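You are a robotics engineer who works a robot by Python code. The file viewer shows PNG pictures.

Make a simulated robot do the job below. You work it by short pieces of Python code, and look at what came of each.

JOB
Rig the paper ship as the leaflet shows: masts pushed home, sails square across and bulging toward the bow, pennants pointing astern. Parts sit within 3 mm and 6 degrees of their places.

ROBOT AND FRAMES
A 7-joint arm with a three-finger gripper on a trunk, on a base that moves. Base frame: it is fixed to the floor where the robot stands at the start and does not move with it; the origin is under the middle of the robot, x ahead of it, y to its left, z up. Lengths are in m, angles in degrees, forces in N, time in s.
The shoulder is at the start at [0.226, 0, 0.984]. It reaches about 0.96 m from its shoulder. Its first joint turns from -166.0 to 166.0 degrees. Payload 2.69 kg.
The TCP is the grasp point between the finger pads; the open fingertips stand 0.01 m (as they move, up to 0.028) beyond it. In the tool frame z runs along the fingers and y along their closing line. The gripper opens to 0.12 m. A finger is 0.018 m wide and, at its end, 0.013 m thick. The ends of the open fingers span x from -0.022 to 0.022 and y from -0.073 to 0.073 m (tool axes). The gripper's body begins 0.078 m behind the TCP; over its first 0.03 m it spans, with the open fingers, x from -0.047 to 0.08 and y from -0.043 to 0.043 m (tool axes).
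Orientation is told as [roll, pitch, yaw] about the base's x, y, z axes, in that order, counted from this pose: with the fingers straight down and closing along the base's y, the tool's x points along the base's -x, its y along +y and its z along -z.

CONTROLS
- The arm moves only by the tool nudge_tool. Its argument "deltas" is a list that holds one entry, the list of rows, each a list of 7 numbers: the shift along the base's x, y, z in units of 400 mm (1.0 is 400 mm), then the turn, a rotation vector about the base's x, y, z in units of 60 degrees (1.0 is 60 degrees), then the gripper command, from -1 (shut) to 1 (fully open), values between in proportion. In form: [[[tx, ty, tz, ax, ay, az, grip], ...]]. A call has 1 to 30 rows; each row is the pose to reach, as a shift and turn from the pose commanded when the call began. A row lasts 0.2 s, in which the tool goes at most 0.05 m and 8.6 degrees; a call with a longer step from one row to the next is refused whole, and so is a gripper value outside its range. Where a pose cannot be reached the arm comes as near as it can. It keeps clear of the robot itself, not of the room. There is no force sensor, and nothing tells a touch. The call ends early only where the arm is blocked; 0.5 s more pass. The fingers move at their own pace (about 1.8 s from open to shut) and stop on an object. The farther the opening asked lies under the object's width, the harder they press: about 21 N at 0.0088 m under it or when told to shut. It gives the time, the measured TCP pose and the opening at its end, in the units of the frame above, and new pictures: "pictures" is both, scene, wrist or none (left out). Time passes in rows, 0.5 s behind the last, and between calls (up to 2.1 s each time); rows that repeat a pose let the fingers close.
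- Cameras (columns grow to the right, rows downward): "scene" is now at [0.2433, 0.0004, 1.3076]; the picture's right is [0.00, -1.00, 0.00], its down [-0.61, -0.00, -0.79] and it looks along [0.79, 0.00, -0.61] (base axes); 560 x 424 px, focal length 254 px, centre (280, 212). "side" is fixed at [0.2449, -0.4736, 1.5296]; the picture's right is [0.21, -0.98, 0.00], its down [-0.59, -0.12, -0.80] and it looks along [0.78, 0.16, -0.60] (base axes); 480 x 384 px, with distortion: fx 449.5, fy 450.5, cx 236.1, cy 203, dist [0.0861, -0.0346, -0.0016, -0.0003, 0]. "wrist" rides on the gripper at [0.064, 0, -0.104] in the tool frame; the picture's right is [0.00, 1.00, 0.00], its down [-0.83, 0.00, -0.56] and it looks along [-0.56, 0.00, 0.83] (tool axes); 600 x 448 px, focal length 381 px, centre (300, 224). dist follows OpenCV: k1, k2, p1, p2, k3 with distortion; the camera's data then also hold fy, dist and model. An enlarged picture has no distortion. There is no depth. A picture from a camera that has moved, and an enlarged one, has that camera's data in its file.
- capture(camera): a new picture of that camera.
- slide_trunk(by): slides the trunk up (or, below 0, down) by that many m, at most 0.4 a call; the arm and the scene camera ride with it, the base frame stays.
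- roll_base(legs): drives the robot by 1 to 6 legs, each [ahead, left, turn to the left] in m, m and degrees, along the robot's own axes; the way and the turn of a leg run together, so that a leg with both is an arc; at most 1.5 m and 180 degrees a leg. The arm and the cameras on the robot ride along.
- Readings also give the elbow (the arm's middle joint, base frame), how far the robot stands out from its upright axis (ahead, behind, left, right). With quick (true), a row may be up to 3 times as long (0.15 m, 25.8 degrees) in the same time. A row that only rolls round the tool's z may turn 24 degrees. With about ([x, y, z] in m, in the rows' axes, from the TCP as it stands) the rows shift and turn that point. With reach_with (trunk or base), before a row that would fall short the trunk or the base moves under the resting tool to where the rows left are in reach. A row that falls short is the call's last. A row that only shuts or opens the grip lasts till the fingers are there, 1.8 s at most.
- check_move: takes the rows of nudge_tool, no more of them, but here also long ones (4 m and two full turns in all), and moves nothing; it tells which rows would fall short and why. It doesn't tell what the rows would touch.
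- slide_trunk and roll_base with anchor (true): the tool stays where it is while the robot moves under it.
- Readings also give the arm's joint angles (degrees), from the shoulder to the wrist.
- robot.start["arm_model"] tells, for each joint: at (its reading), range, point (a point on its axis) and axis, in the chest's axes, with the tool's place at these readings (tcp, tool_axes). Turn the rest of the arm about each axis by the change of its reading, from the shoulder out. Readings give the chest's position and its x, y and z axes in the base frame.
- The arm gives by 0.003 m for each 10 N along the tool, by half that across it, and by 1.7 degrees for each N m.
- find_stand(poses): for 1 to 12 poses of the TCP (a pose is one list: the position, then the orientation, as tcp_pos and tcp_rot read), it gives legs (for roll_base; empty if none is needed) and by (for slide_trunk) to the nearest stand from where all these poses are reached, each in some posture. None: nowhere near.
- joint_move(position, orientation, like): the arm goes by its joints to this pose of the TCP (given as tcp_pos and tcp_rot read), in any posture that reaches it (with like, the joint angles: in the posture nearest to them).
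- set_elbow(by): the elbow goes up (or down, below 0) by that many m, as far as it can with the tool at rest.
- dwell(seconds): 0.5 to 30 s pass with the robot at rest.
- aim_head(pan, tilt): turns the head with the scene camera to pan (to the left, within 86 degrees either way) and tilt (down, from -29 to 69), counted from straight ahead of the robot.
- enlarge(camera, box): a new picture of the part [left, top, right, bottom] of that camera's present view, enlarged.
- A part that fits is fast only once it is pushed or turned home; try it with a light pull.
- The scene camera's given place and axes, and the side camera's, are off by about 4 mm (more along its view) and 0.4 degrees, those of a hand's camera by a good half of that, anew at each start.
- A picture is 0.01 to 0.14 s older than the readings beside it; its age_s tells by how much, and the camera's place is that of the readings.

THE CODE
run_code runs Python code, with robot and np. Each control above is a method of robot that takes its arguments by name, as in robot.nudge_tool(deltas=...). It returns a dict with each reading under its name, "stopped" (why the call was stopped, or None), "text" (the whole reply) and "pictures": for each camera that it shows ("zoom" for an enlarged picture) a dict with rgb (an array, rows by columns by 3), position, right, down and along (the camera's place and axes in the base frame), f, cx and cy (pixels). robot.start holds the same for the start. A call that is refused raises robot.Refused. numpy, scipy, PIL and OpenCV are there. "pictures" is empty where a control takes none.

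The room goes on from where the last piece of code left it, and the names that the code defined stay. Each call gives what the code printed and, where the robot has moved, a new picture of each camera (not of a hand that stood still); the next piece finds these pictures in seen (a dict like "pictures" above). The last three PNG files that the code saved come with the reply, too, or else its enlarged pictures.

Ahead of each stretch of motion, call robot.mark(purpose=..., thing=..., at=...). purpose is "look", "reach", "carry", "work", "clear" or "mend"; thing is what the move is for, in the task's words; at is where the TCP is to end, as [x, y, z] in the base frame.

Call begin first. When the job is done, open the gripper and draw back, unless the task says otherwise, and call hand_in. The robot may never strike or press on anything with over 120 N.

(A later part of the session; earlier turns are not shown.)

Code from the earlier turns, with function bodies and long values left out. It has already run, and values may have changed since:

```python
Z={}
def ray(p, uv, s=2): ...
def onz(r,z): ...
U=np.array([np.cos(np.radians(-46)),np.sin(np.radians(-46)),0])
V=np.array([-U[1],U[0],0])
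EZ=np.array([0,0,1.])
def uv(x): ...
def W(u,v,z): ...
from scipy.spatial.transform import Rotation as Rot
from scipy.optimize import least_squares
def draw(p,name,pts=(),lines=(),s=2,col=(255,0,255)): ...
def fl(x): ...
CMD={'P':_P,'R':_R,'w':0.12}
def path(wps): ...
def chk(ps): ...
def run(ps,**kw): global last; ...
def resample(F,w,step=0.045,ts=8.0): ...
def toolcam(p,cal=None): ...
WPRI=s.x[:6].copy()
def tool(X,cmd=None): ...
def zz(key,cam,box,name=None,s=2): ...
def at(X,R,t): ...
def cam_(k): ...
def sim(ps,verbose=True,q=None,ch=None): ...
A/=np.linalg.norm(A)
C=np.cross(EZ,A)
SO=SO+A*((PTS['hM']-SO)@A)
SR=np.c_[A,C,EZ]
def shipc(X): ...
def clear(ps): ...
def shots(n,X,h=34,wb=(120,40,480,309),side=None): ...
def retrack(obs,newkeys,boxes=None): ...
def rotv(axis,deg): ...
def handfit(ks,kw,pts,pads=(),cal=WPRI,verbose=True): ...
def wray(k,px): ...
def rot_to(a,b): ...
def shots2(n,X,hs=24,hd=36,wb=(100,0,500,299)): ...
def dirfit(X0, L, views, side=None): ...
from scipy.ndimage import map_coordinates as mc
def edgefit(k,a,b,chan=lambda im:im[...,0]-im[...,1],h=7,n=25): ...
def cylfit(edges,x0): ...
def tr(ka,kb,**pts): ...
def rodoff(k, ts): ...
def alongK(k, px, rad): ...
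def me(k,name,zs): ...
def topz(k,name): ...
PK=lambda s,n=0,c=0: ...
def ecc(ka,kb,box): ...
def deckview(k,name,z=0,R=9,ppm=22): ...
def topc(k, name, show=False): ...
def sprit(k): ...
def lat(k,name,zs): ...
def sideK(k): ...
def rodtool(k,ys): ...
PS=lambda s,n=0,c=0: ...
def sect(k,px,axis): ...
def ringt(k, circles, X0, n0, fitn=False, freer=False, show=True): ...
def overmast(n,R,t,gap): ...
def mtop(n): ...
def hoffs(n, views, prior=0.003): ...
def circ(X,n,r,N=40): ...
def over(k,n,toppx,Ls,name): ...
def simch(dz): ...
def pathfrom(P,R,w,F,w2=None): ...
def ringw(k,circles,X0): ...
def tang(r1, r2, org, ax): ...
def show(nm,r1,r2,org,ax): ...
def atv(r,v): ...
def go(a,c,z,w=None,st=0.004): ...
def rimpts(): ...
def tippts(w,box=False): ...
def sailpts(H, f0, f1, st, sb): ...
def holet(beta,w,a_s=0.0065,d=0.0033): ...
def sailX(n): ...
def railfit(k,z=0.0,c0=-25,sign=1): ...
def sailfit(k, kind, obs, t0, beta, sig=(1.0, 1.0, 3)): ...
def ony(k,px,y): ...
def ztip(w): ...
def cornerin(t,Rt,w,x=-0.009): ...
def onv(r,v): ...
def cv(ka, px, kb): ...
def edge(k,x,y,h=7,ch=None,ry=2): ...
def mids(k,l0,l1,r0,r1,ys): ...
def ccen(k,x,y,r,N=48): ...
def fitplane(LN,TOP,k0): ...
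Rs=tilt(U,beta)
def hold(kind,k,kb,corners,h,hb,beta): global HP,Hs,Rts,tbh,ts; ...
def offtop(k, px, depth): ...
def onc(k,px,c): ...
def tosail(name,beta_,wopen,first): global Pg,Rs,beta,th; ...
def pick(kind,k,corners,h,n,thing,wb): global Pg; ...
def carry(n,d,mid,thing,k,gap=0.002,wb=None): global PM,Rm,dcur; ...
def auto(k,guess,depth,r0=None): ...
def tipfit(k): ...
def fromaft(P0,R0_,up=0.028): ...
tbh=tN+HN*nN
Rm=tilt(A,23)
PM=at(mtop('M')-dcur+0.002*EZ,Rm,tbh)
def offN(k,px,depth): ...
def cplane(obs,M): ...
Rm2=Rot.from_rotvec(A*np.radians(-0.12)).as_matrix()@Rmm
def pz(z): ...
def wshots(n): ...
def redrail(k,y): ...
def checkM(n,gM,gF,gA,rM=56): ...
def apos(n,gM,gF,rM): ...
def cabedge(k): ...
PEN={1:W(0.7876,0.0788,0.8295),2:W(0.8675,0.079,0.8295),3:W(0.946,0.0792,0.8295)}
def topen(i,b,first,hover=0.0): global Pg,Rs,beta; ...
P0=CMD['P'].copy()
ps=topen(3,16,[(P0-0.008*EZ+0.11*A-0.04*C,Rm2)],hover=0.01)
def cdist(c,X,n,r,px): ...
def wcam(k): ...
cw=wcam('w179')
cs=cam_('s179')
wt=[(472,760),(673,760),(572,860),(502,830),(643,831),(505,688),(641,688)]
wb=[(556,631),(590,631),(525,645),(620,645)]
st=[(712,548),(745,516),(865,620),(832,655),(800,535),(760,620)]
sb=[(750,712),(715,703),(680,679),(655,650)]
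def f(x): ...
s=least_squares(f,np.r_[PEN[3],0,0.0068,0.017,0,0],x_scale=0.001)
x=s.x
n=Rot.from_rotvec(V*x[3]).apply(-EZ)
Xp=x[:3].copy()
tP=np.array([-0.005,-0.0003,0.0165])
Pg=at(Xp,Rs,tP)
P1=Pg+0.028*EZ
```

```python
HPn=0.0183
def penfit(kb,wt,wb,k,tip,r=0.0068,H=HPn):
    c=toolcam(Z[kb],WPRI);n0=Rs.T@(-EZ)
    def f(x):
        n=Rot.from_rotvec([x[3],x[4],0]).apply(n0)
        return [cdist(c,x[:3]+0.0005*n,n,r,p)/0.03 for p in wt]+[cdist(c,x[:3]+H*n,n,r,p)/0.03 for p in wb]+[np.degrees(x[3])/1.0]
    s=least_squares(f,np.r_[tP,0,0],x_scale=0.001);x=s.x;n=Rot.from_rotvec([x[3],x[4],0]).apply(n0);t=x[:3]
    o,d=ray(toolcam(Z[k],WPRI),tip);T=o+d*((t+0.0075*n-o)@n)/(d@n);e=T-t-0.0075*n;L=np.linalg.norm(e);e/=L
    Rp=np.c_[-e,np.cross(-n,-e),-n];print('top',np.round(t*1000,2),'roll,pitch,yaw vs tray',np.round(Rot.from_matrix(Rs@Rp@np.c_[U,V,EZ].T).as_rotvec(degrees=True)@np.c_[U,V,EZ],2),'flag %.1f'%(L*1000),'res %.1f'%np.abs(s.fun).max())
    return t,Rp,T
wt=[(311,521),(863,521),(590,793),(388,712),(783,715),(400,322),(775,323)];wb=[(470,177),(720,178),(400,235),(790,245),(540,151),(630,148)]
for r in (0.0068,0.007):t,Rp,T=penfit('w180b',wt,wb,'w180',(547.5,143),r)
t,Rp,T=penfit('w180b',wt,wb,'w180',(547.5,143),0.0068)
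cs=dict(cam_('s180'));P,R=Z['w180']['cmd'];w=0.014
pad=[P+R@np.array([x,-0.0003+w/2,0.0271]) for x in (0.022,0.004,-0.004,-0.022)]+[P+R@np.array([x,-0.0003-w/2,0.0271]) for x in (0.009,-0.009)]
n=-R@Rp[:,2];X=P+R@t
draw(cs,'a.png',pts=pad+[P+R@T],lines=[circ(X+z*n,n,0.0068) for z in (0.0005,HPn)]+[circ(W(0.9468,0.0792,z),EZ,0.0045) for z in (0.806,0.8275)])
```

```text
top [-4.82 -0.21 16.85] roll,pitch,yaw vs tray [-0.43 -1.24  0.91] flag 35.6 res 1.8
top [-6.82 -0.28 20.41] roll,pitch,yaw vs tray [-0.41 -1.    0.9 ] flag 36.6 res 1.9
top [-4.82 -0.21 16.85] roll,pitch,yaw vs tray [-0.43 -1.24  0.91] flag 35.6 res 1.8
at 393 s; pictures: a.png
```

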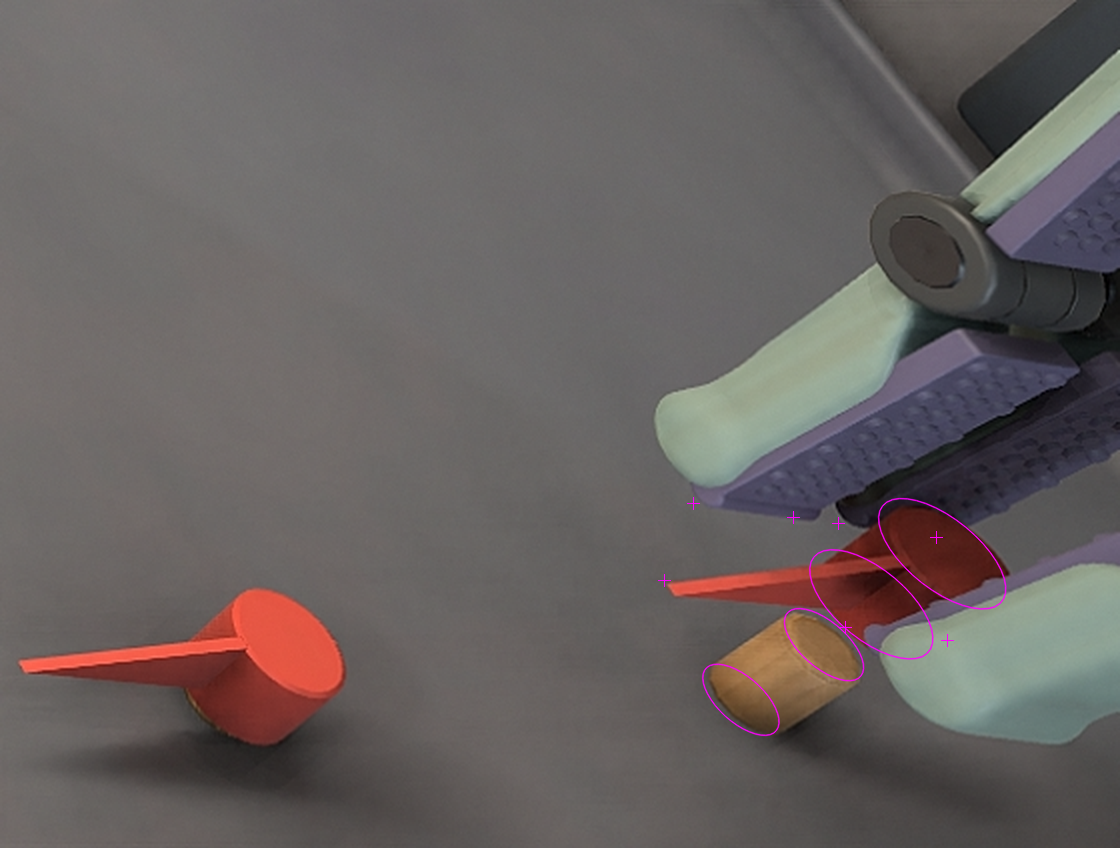

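```python
def zspan(k,l,r,w):
    from scipy.optimize import brentq
    return brentq(lambda z:np.linalg.norm(onz(wray(k,l),z)-onz(wray(k,r),z))-w,0.9,1.06)
def vedge(k,x,y,h=7,rx=6):
    im=Z[k]['rgb'].astype('f4');ys=np.arange(y-h,y+h,0.1)
    prof=np.mean([[mc(im[...,c_],[ys/2-.5,np.full(len(ys),(x+2*o)/2-.5)],order=3) for c_ in range(3)] for o in range(-rx,rx+1)],0)
    g=np.linalg.norm(np.gradient(prof,axis=1),axis=0);w_=np.maximum(g-0.4*g.max(),0);return float(w_@ys/w_.sum())
REF={}
for n,k,l,r,g,rr in (('A','w158',(212,357),(930,356),(559,511),53),('F','w164',(214,349),(922,354),(557,459),56),('M','w171',(206,369),(915,371),(553,461),53)):
    zs=zspan(k,l,r,0.0547);c0,ax=ccen(k,*g,rr)
    zt=zspan(k,(c0[0]-np.mean(ax)/2,c0[1]),(c0[0]+np.mean(ax)/2,c0[1]),0.00666) if n!='M' else None
    if zt is None:
        from scipy.optimize import brentq
        zt=brentq(lambda z:np.linalg.norm(onz(wray(k,(c0[0]-np.mean(ax)/2,c0[1])),z)-onz(wray(k,(c0[0]+np.mean(ax)/2,c0[1])),z))-0.00666,1.0,1.08)
    T=shipc(onz(wray(k,c0),zt))*1000;E_=shipc(onz(wray(k,(np.array(l)+r)/2),zs))*1000;print(n,np.round(T,2),np.round(E_,2),np.round(T-E_,2));REF[n]=T-E_
tp_,Rp_,Tp_=t.copy(),Rp.copy(),T
def pcarry(n,d,mid,gap=0.003):
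    global Rm,PM,tbh
    tbh=tp_-HPn*Rp_[:,2];Rm=SR@Rp_.T;PM=at(mtop(n)-SR@np.array(d)/1000+gap*EZ,Rm,tbh);P0,R0_=CMD['P'].copy(),CMD['R'].copy();w=CMD['w']
    F=[(P0,R0_),(P0+0.03*EZ+0.02*V-0.02*U,R0_)]+[(m(PM),Rm) for m in mid]+[(PM+0.007*EZ,Rm)]
    ps=resample(F,w,step=0.042)+[(PM+0.003*EZ,Rm,w),(PM,Rm,w)];sim(ps);clear(ps);chk(ps)
    print([(np.round(shipc(p[0]+p[1]@tbh)*1000)).astype(int).tolist() for p in ps]);return ps
t,Rp,Tp_=penfit('w180b',wt,wb,'w180',(547.5,143),0.0068);tp_,Rp_=t,Rp
midPA=[lambda P:W(0.72,0.24,0.98),lambda P:P+0.17*A-0.09*C+0.008*EZ,lambda P:P+0.05*A-0.09*C+0.01*EZ,lambda P:P-0.05*C+0.01*EZ]
ps=pcarry('A',(0.0,-1.4,-2.2),midPA)
```

```text
A [-78.05   2.14 150.45] [-86.43   2.45 122.18] [ 8.38 -0.31 28.27]
F [ 72.18   1.14 150.8 ] [ 63.04   1.15 114.76] [ 9.14 -0.01 36.05]
M [  0.33   1.47 196.35] [ -7.94   1.39 168.84] [ 8.27  0.08 27.51]
top [-4.82 -0.21 16.85] roll,pitch,yaw vs tray [-0.43 -1.24  0.91] flag 35.6 res 1.8
sim: n 24 q [ 15. 113. -87.  61. 118. -89. 146.] elbow [0.5483 0.2157 1.1786] min elbow z 1.094 leaf 0.108 err 0.0000 wrist top 1.284 margin 7
hand: leaflet 0.100 masts mm {'A': np.float64(11.7), 'M': np.float64(45.7), 'F': np.float64(67.5)} lowest z 0.8723
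every row is in reach
[[643, -309, 8], [609, -291, 20], [575, -272, 32], [541, -254, 43], [506, -236, 55], [472, -217, 67], [438, -199, 78], [402, -184, 88], [364, -173, 97], [326, -161, 106], [288, -149, 115], [251, -138, 124], [213, -126, 133], [175, -115, 142], [137, -103, 150], [100, -91, 159], [60, -89, 162], [19, -89, 162], [-21, -89, 163], [-54, -68, 163], [-79, -39, 163], [-79, 1, 160], [-79, 1, 156], [-79, 1, 153]]
at 393 s; pictures: scene, wrist, side
```

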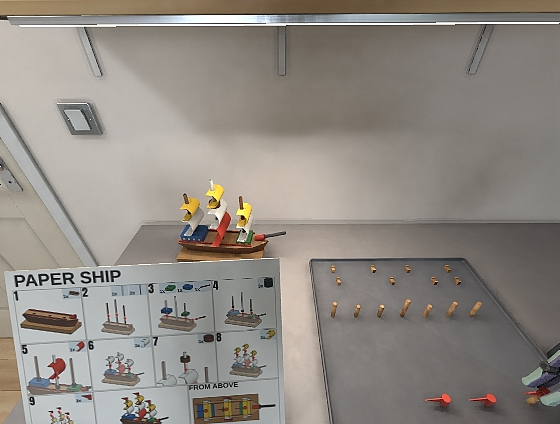

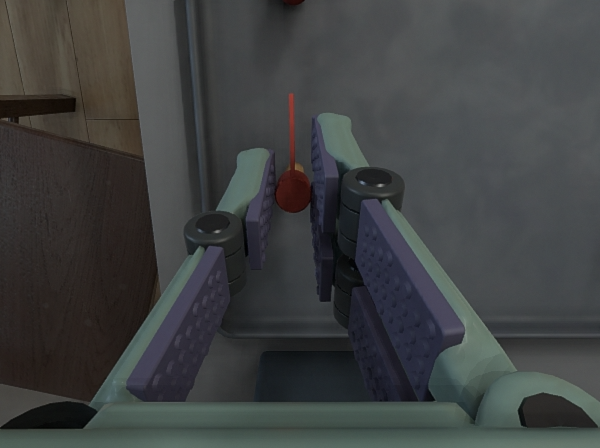

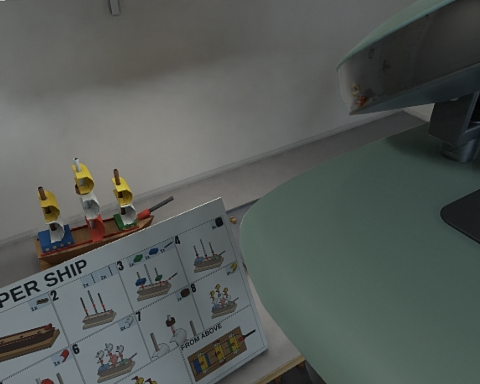

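```python
robot.mark(purpose='carry',thing='pennant',at=fl(PM-0.006*EZ))
run(ps)
PB=[254,135,334,195]
zz('w181','wrist',PB,'w181.png');zz('w181f','wrist',[200,70,400,219],'w181f.png');zz('d181','side',[10,160,75,212],'d181.png')
```

```text
t 398.2 tcp [0.2395 0.4796 1.0483] dev mm(u,v,z) [-1.5 -0.8 -1.2] rot dev 0.22 w 0.014 q [14.7, 110.9, -83.5, 60.5, 114.7, -90.9, 147.1] elbow [0.5491 0.2164 1.1694] chest z 1.0346 stopped None
at 398 s; pictures: scene, wrist, side, w181.png, w181f.png, d181.png
```

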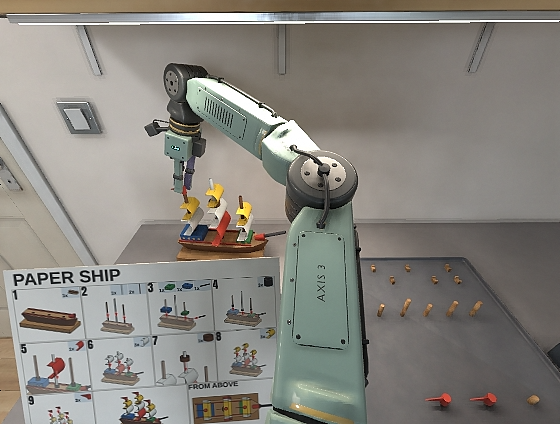

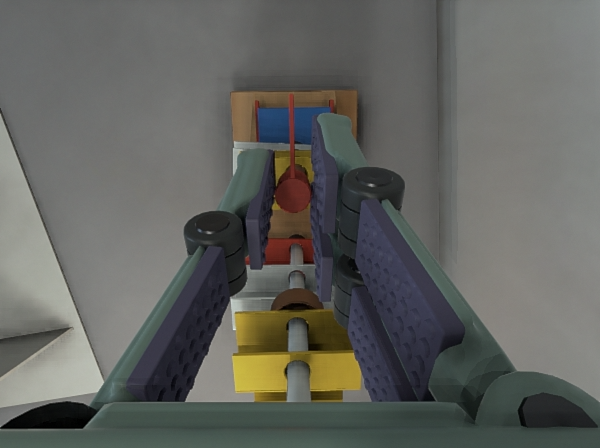

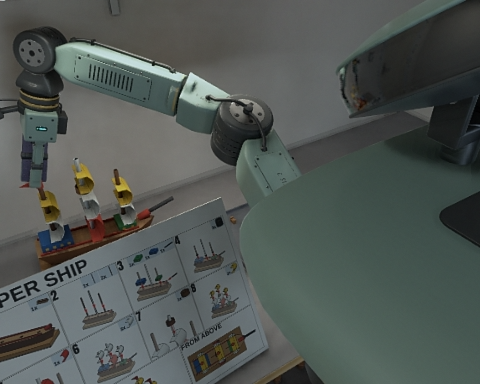

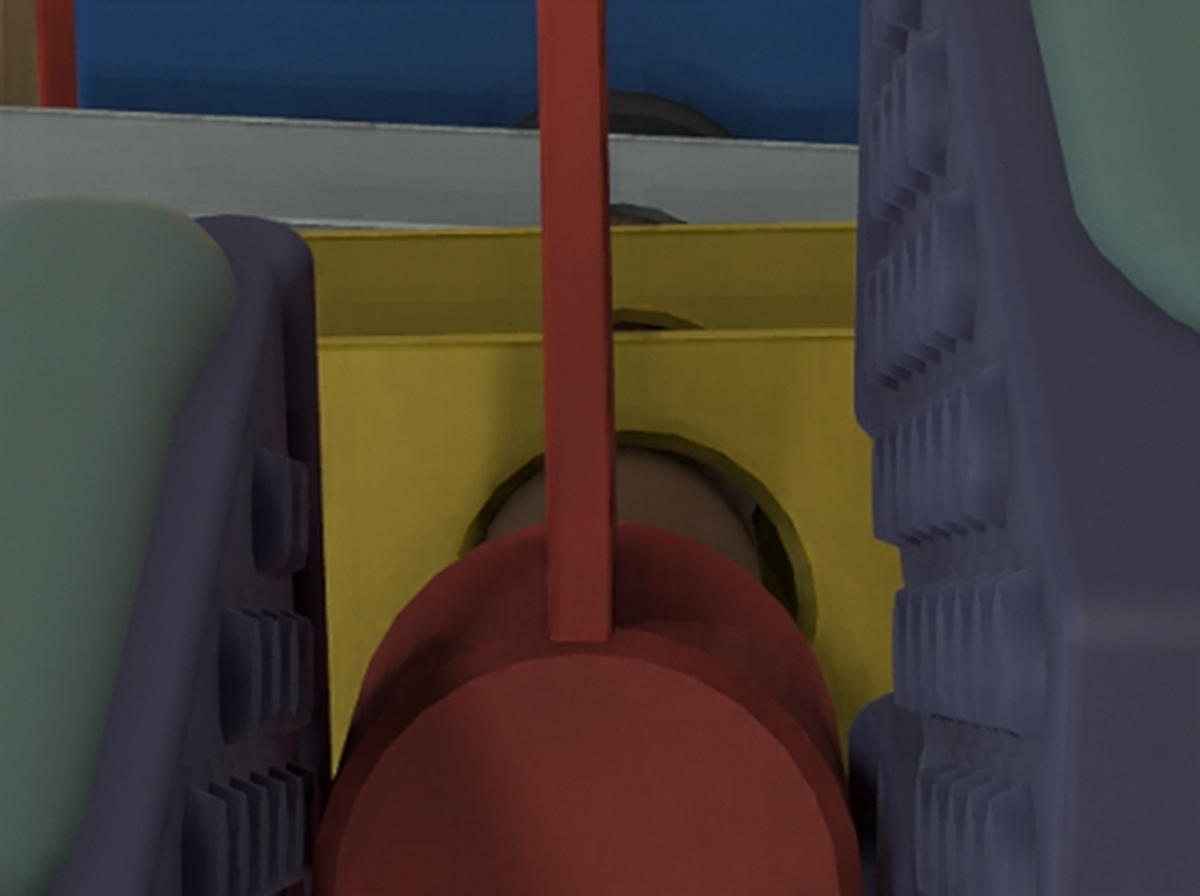

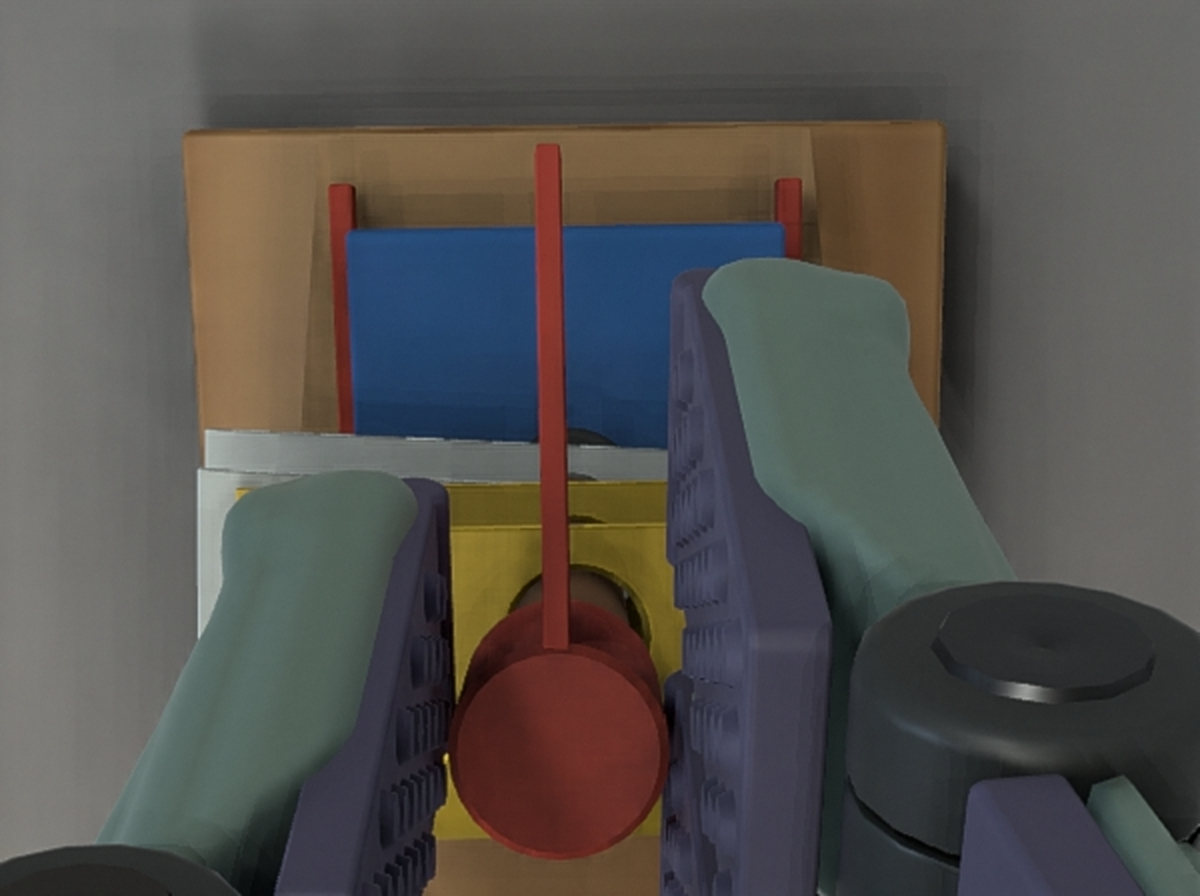

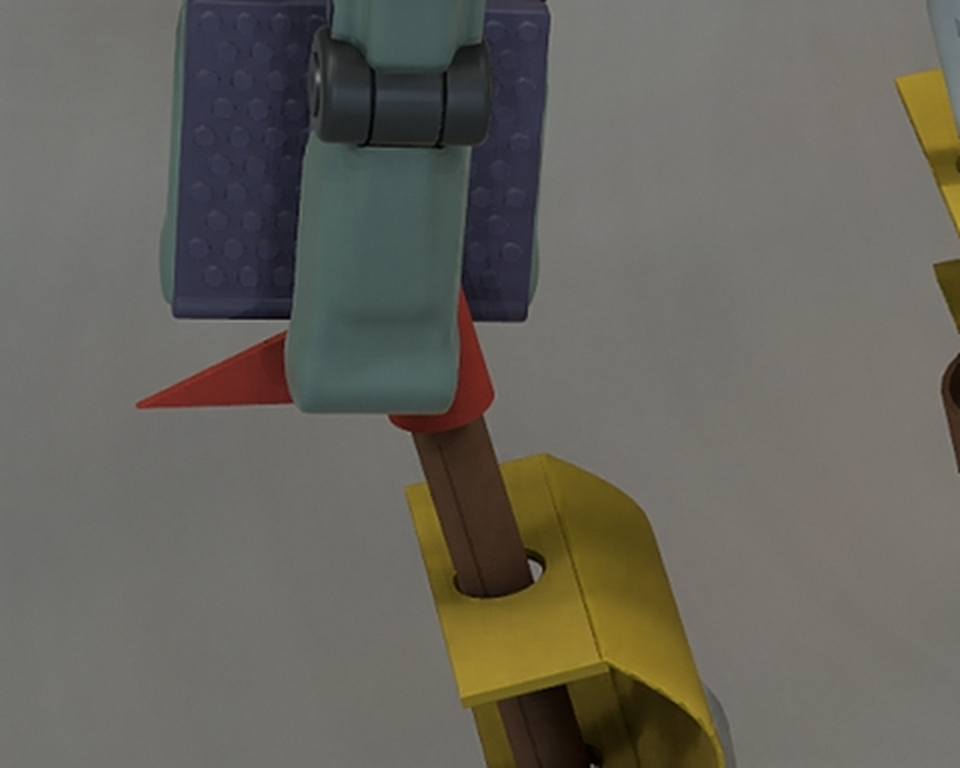

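```python
ZS={'A':122.18,'F':114.76,'M':168.84}
def penoff(n,k,edge_px,hole_x_px):
    z=SO[2]+ZS[n]/1000;E_=shipc(onz(wray(k,edge_px),z))*1000;Hh=shipc(onz(wray(k,hole_x_px),z))*1000
    P,R=Z[k]['cmd'];B=shipc(P+R@tbh)*1000;e=np.array([B[0]-(E_[0]+REF[n][0]),B[1]-(Hh[1]+REF[n][1])]);print('wrist: cap off (a,c)',np.round(e,2),'cap z',round(B[2],1));return e
ye=vedge('w181',660,341);print(ye)
e=penoff('A','w181',(637.5,ye),(637.5,610))
def sidecap(n,k,pxs,ec):
    c=cam_(k);T=mtop(n)
    f=lambda x:[cdist(c,T+x[0]*A+ec/1000*C+x[1]*EZ,EZ,0.0068,p) for p in pxs]
    s=least_squares(f,[0,0.003],x_scale=0.001);X=T+s.x[0]*A+ec/1000*C+s.x[1]*EZ;print('side: a off %.2f gap %.2f'%tuple(s.x*1000),np.round(s.fun,2))
    draw(c,'a.png',lines=[circ(X,EZ,0.0068),circ(T,EZ,0.004),circ(T-0.027*EZ,EZ,0.00467),circ(T-0.012*EZ,EZ,0.00467)]);return s.x*1000
sidecap('A','d181',[(390,418),(405,429),(430,432),(460,426),(485,412),(494,397)],e[1])
```

```text
339.89609900423926
wrist: cap off (a,c) [-0.31 -0.91] cap z 153.1
side: a off 0.11 gap 1.42 [-0.02 -0.07  0.01  0.04  0.02 -0.1 ]
at 398 s; pictures: a.png
```

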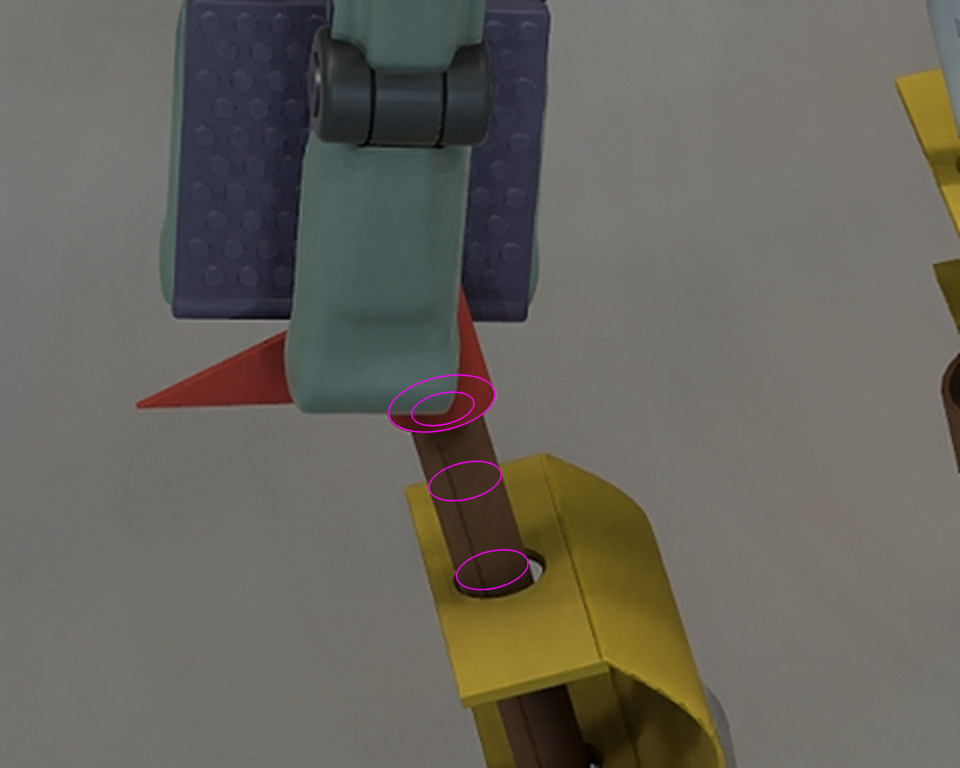

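```python
w=CMD['w'];P=CMD['P']+0.00005*A+0.00065*C
run([(P-0.0005*EZ,Rm,w),(P-0.0025*EZ,Rm,w),(P-0.0042*EZ,Rm,w)])
zz('w182','wrist',PB,'w182.png');zz('d182','side',[10,160,75,212],'d182.png')
```

```text
t 399.1 tcp [0.2399 0.4802 1.0458] dev mm(u,v,z) [-1.2 -0.9  0.5] rot dev 0.22 w 0.014 q [14.7, 110.6, -83.6, 60.5, 114.4, -90.7, 147.0] elbow [0.5477 0.2189 1.1658] chest z 1.0346 stopped None
at 399 s; pictures: scene, wrist, side, w182.png, d182.png
```

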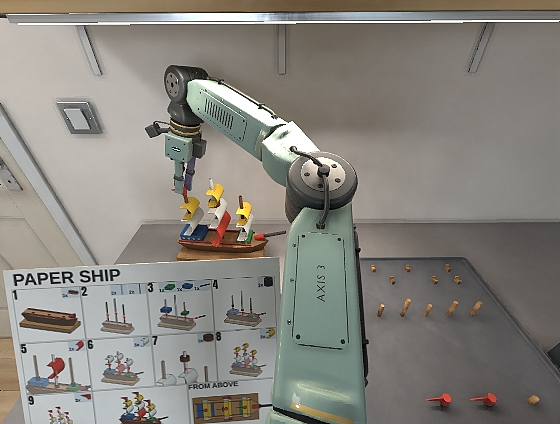

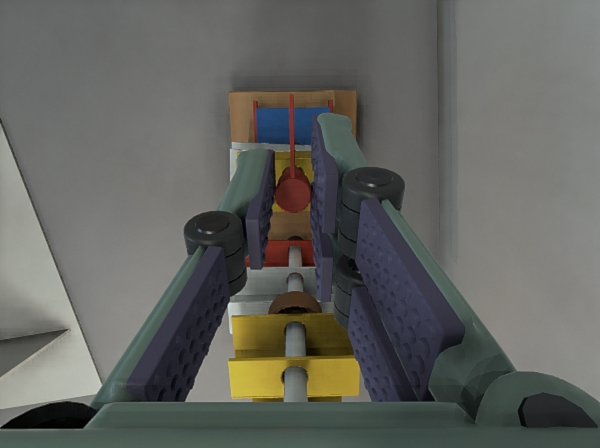

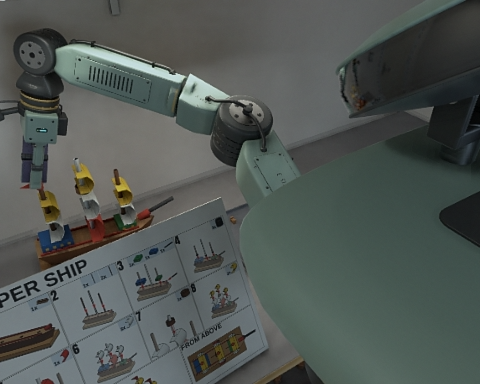

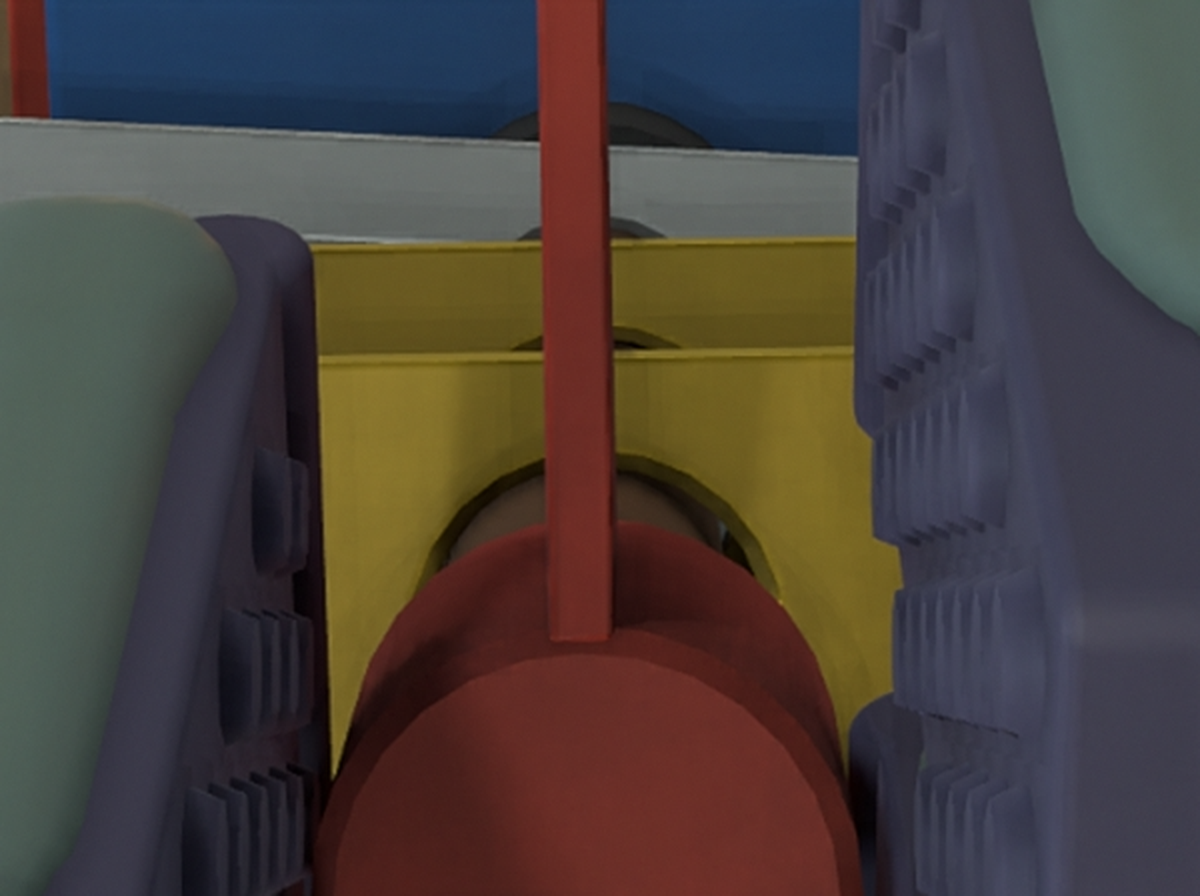

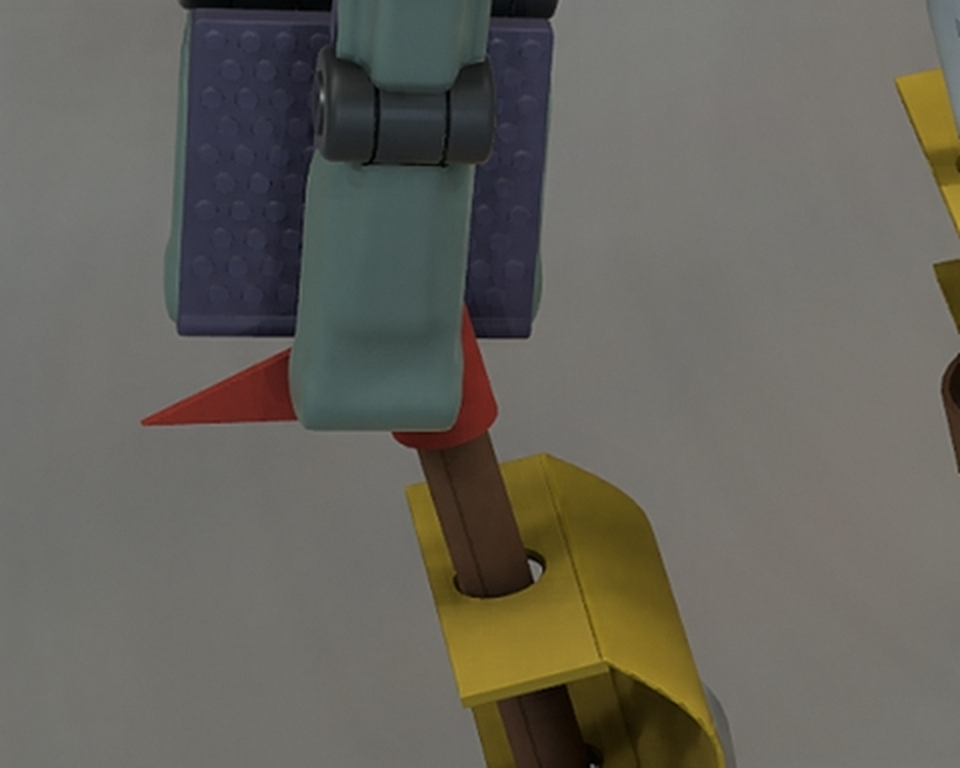

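```python
ye=vedge('w182',660,360);e=penoff('A','w182',(602,ye),(602,632))
sidecap('A','d182',[(394,435),(409,446),(434,449),(464,443),(488,429),(497,413)],e[1])
```

```text
wrist: cap off (a,c) [-0.39  0.23] cap z 148.9
side: a off -0.13 gap -2.02 [-0.07 -0.1   0.02  0.09 -0.02 -0.15]
at 399 s; pictures: a.png
```

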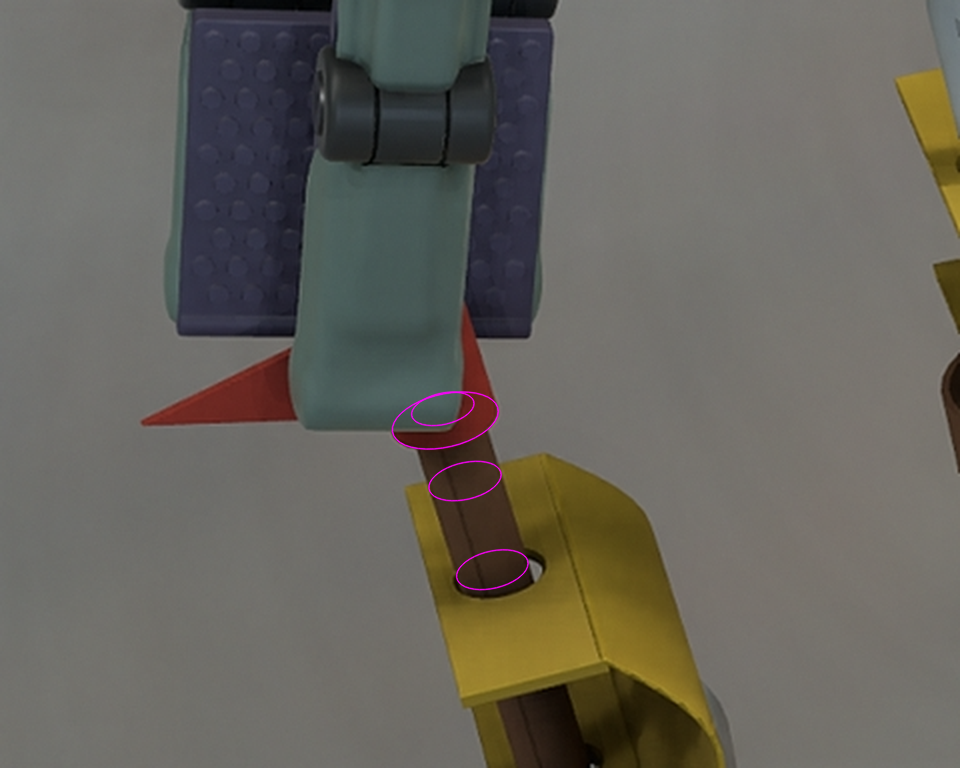

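```python
run([(CMD['P'],Rm,0.019)])
zz('w183','wrist',[200,70,400,219],'w183.png');zz('d183','side',[10,160,75,212],'d183.png')
```

```text
t 399.7 tcp [0.24   0.4803 1.0458] dev mm(u,v,z) [-1.1 -0.8  0.5] rot dev 0.22 w 0.0189 q [14.7, 110.6, -83.6, 60.5, 114.4, -90.7, 147.0] elbow [0.5477 0.2189 1.1658] chest z 1.0346 stopped None
at 400 s; pictures: scene, wrist, side, w183.png, d183.png
```

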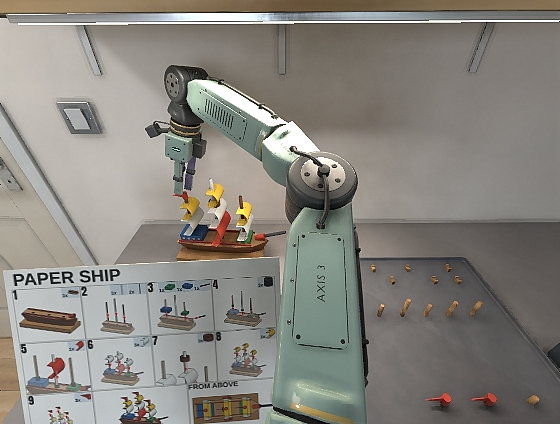

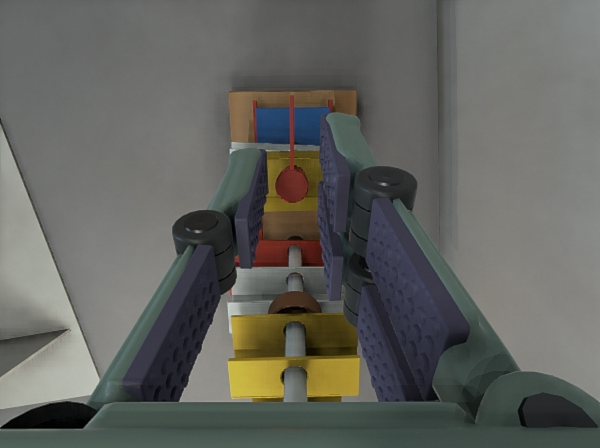

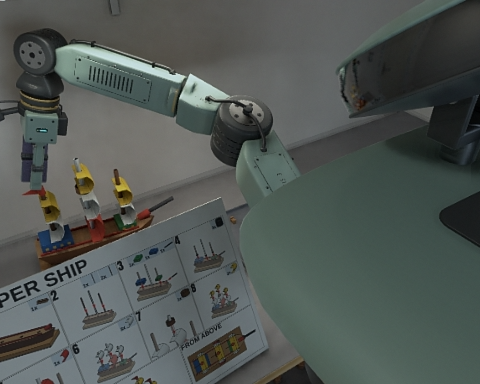

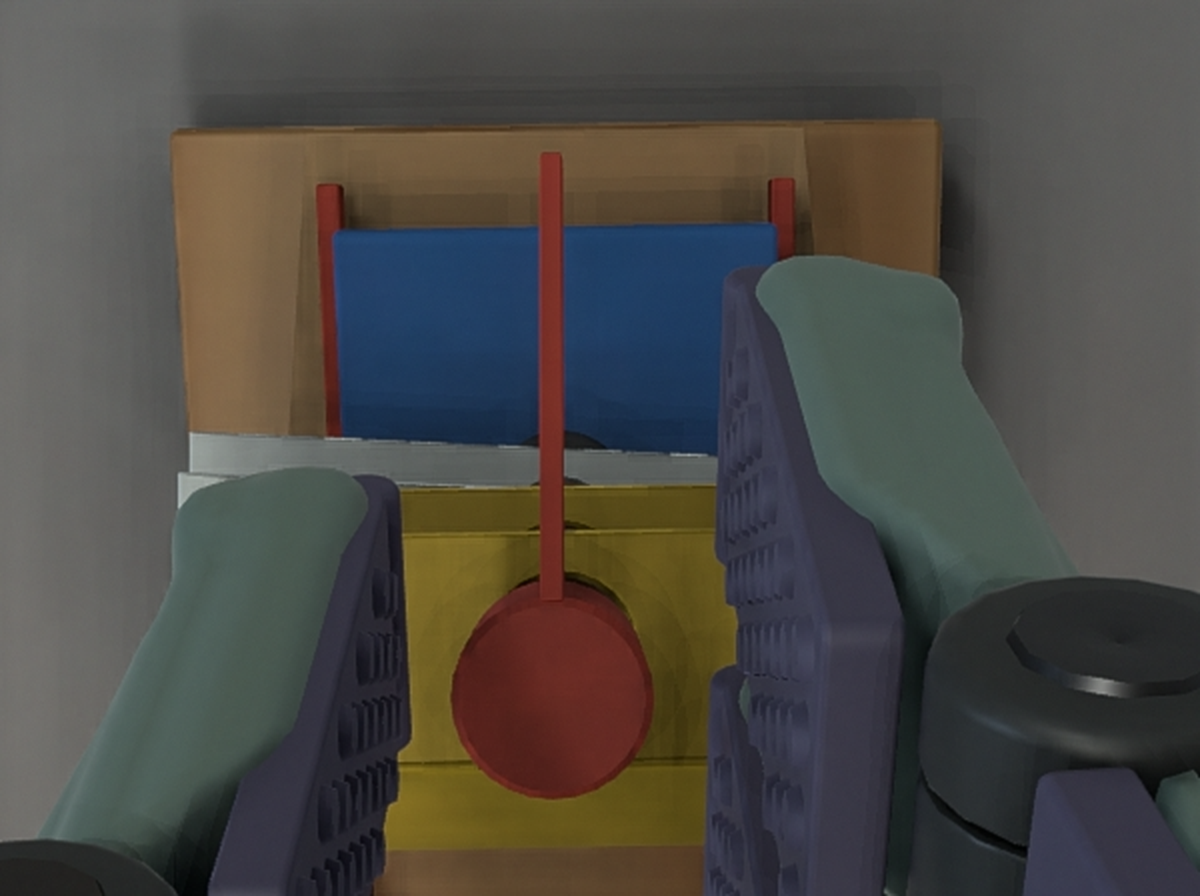

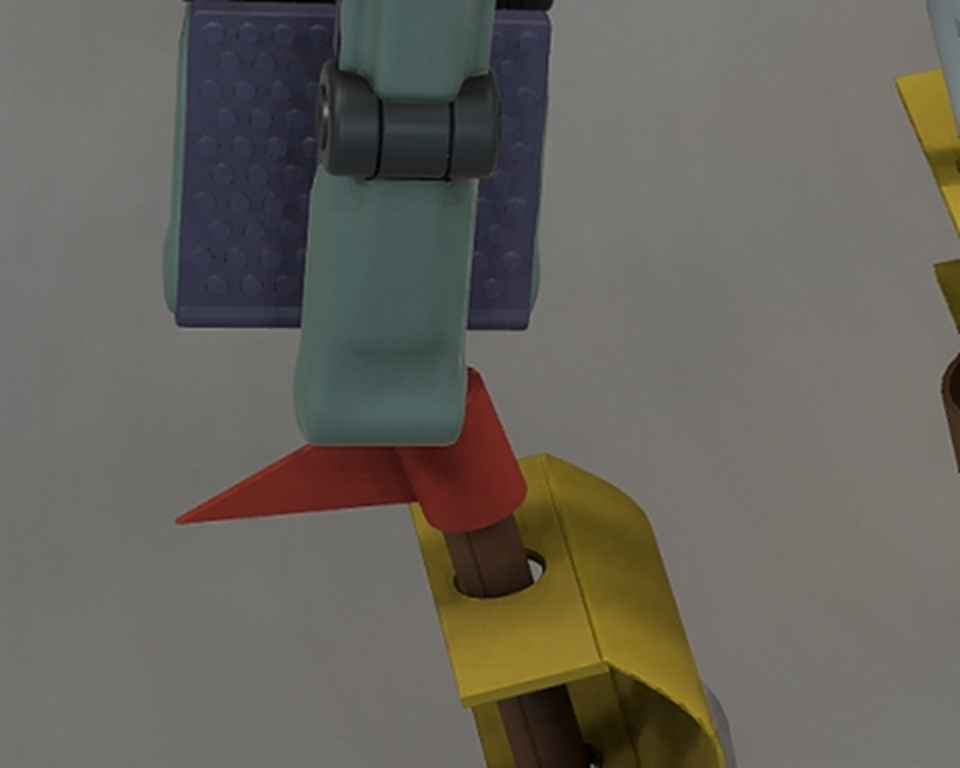

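```python
zz('d183b','side',[18,180,50,206],'d183b.png')
x=sidecap('A','d183',[(423,515),(436,528),(462,531),(492,524),(516,507),(526,492)],0)
c=cam_('d183')
def tipon(k,px,cc=0):
    o,d=ray(cam_(k),px);T=mtop('A');return SR.T@(o+d*((cc/1000-(o-T)@C)/(d@C))-T)*1000
for k,px,cc in (('d181',(136,406),-0.9),('d182',(141,424),0.23),('d183',(175,522),0.3)):print(k,np.round(tipon(k,px,cc),2))
print('flag tip vs cap bottom in hand',np.round(Rp_.T@(Tp_-tbh)*1000,2))
zz('w183b','wrist',[254,160,334,220],'w183b.png')
```

```text
side: a off 0.17 gap -15.52 [-0.25  0.05  0.15  0.04 -0.35  0.11]
d181 [-35.99  -0.9   12.08]
d182 [-36.18   0.23   8.53]
d183 [-36.12   0.3   -7.58]
flag tip vs cap bottom in hand [-35.63   0.    10.8 ]
at 400 s; pictures: d183b.png, a.png, w183b.png
```

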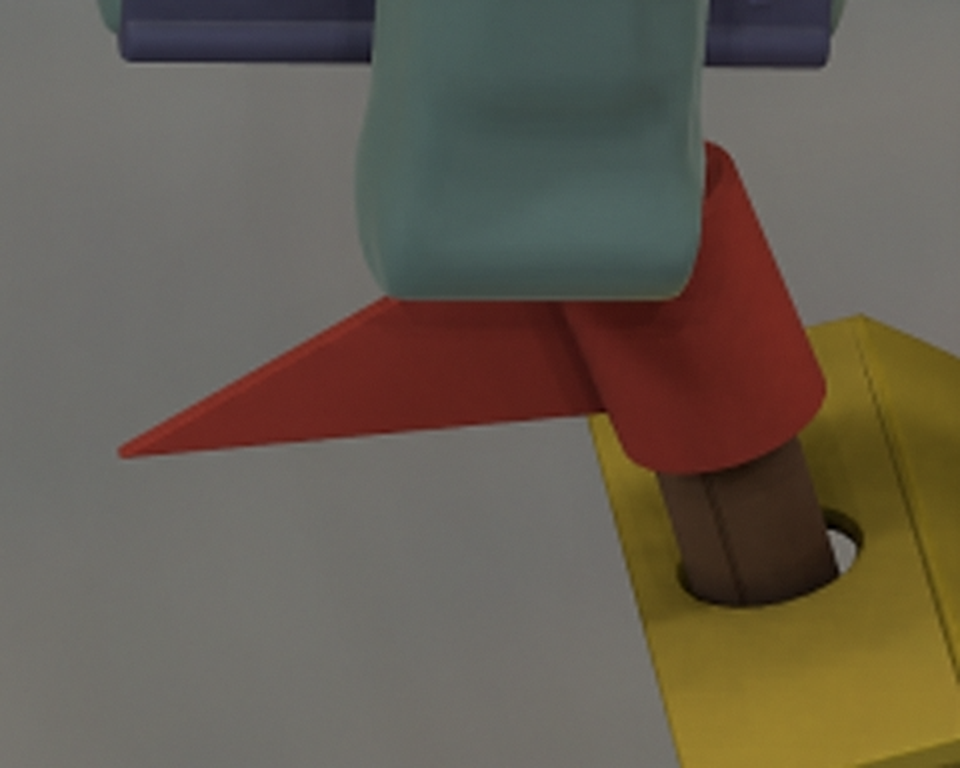

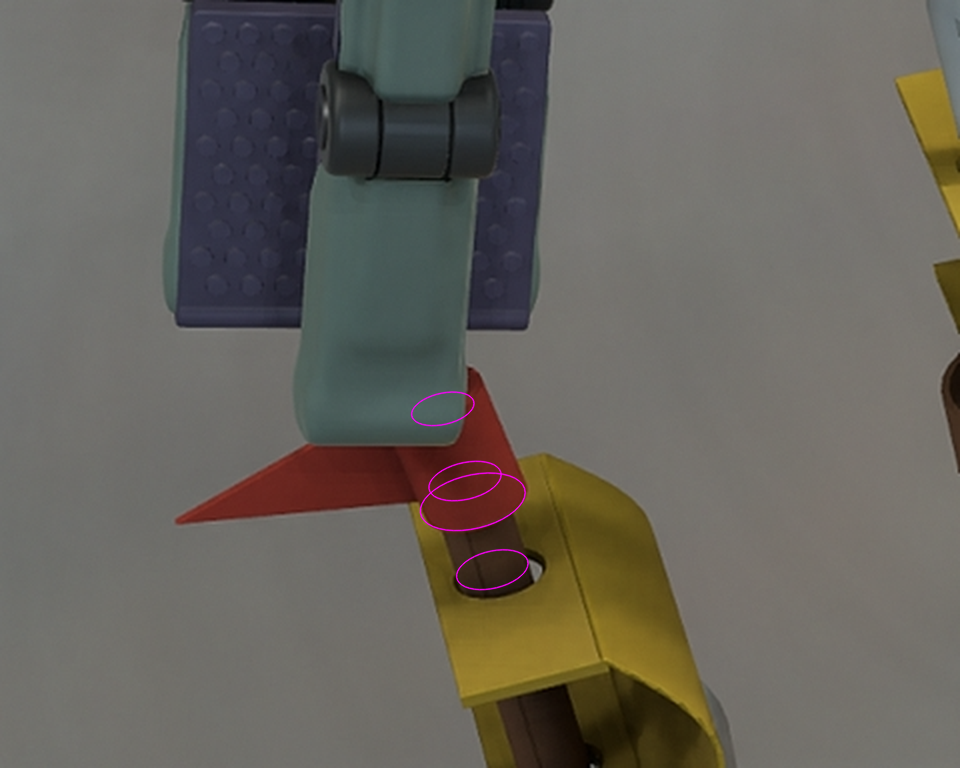

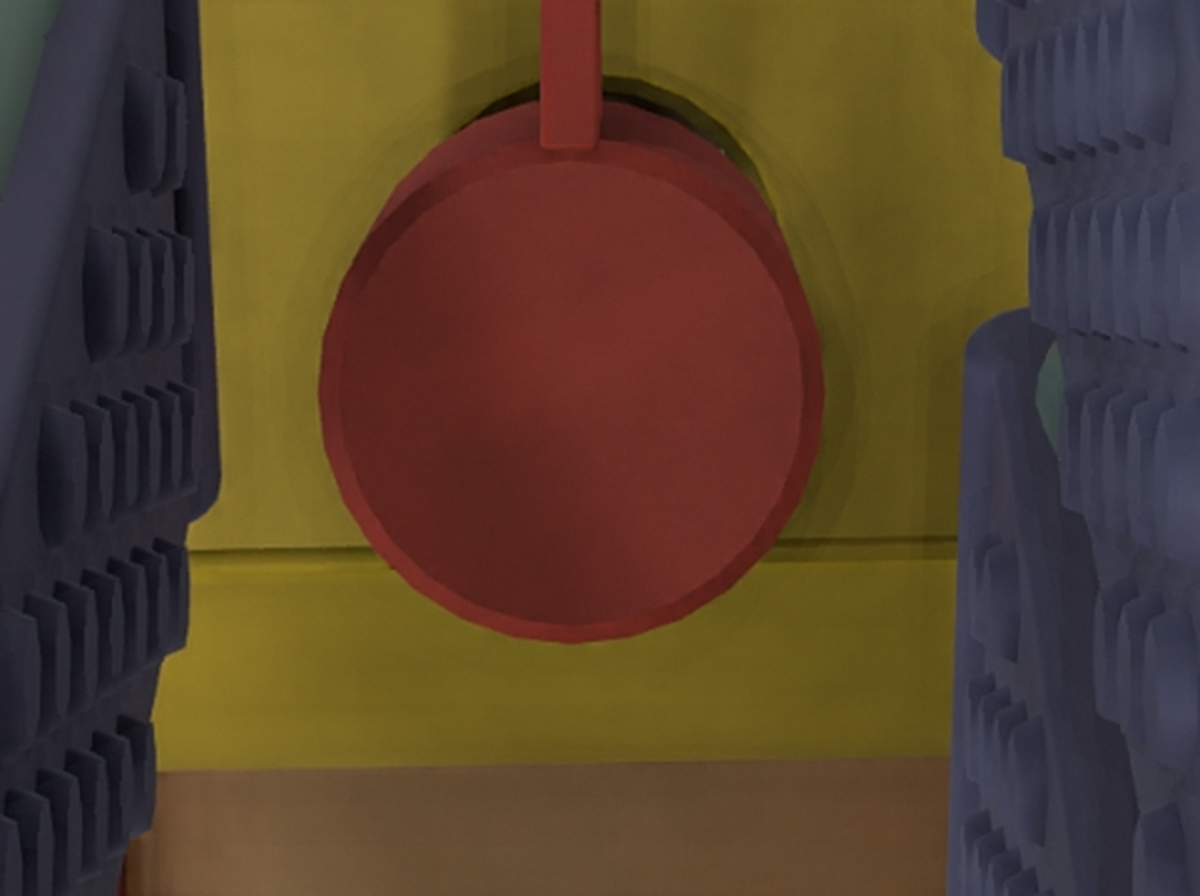

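```python
def onpl(k,px,n,cc=0):
    o,d=ray(cam_(k),px);T=mtop(n);return SR.T@(o+d*((cc/1000-(o-T)@C)/(d@C))-T)*1000
k='d183b'
def linefit(k,p0,p1,N=14,h=6):
    im=Z[k]['rgb'].astype('f4');q=im[...,0]-im[...,1];p0,p1=np.array(p0,float),np.array(p1,float);t=(p1-p0)/np.linalg.norm(p1-p0);nn=np.array([-t[1],t[0]]);out=[]
    for s in np.linspace(0,1,N):
        ss=np.arange(-h,h,0.1);P_=p0+(p1-p0)*s+ss[:,None]*nn
        v=np.mean([mc(q,[(P_[:,1]+o*t[1])/2-.5,(P_[:,0]+o*t[0])/2-.5],order=1) for o in (-3,0,3)],0);g=np.abs(np.gradient(v));w_=np.maximum(g-0.4*g.max(),0);out.append(p0+(p1-p0)*s+(w_@ss/w_.sum())*nn)
    return np.array(out)
def slope(k,pts,n,cc):
    X=np.array([onpl(k,p,n,cc) for p in pts]);d=np.linalg.svd(X-X.mean(0))[2][0];d*=np.sign(d[0] if abs(d[0])>abs(d[2]) else d[2]);return np.degrees(np.arctan2(d[2],d[0])),X.mean(0)
up=slope(k,linefit(k,(140,438),(370,304),h=9),'A',0.75);lo=slope(k,linefit(k,(160,455),(580,414),h=9),'A',-0.75);rt=slope(k,linefit(k,(742,180),(815,355),h=9),'A',0)
print(up,lo,rt,'bisector',(up[0]+lo[0])/2)
k='d182';up=slope(k,linefit(k,(152,416),(285,351)),'A',0.75);lo=slope(k,linefit(k,(160,425),(285,420)),'A',-0.75);rt=slope(k,linefit(k,(470,322),(493,395)),'A',0);print(up,lo,rt,'bisector',(up[0]+lo[0])/2)
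c=toolcam(Z['w183b'],WPRI);P,R=Z['w183b']['cmd'];n0=R.T@(-EZ)
wt=[(319,391),(824,391),(571,644),(392,569),(750,570),(400,205),(745,207)];wb=[(455,135),(500,112),(680,122),(720,150),(610,100)]
def f(x):
    n=Rot.from_rotvec([x[3],x[4],0]).apply(n0);return [cdist(c,x[:3]+0.0005*n,n,0.0068,p)/0.03 for p in wt]+[cdist(c,x[:3]+HPn*n,n,0.0068,p)/0.03 for p in wb]
s=least_squares(f,np.r_[-0.008,0,0.03,0,0],x_scale=0.001);x=s.x;n=R@Rot.from_rotvec([x[3],x[4],0]).apply(n0)
Tm=shipc(P+R@tbh)*1000-np.r_[-0.39,0.23,0];print(np.round(shipc(P+R@x[:3])*1000-Tm,2),np.round(shipc(P+R@x[:3]+HPn*n)*1000-Tm,2),np.degrees(np.arcsin(SR.T@n))[:2],np.round(s.fun,1))
```

```text
(np.float64(19.565432523370795), array([-26.5718,   0.75  ,  -4.126 ])) (np.float64(-10.865402671943901), array([-20.9397,  -0.75  , -10.3084])) (np.float64(94.7849831857999), array([ 6.5907,  0.    , -5.5482])) bisector 4.350014925713447
(np.float64(15.399726836296328), array([-25.642 ,   0.75  ,  11.6112])) (np.float64(-14.637732176339156), array([-26.6174,  -0.75  ,   6.3436])) (np.float64(90.2717044200471), array([6.5769, 0.    , 6.274 ])) bisector 0.3809973299785856
[-1.11 -0.29  4.4 ] [  0.28  -0.32 -13.85] [ 4.369  -0.0887] [-0.4 -0.3  0.4  0.4 -0.3 -0.1  0.6 -0.5  0.   0.7 -1.1  0.7]
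at 400 s; pictures: none, as the robot has not moved
```

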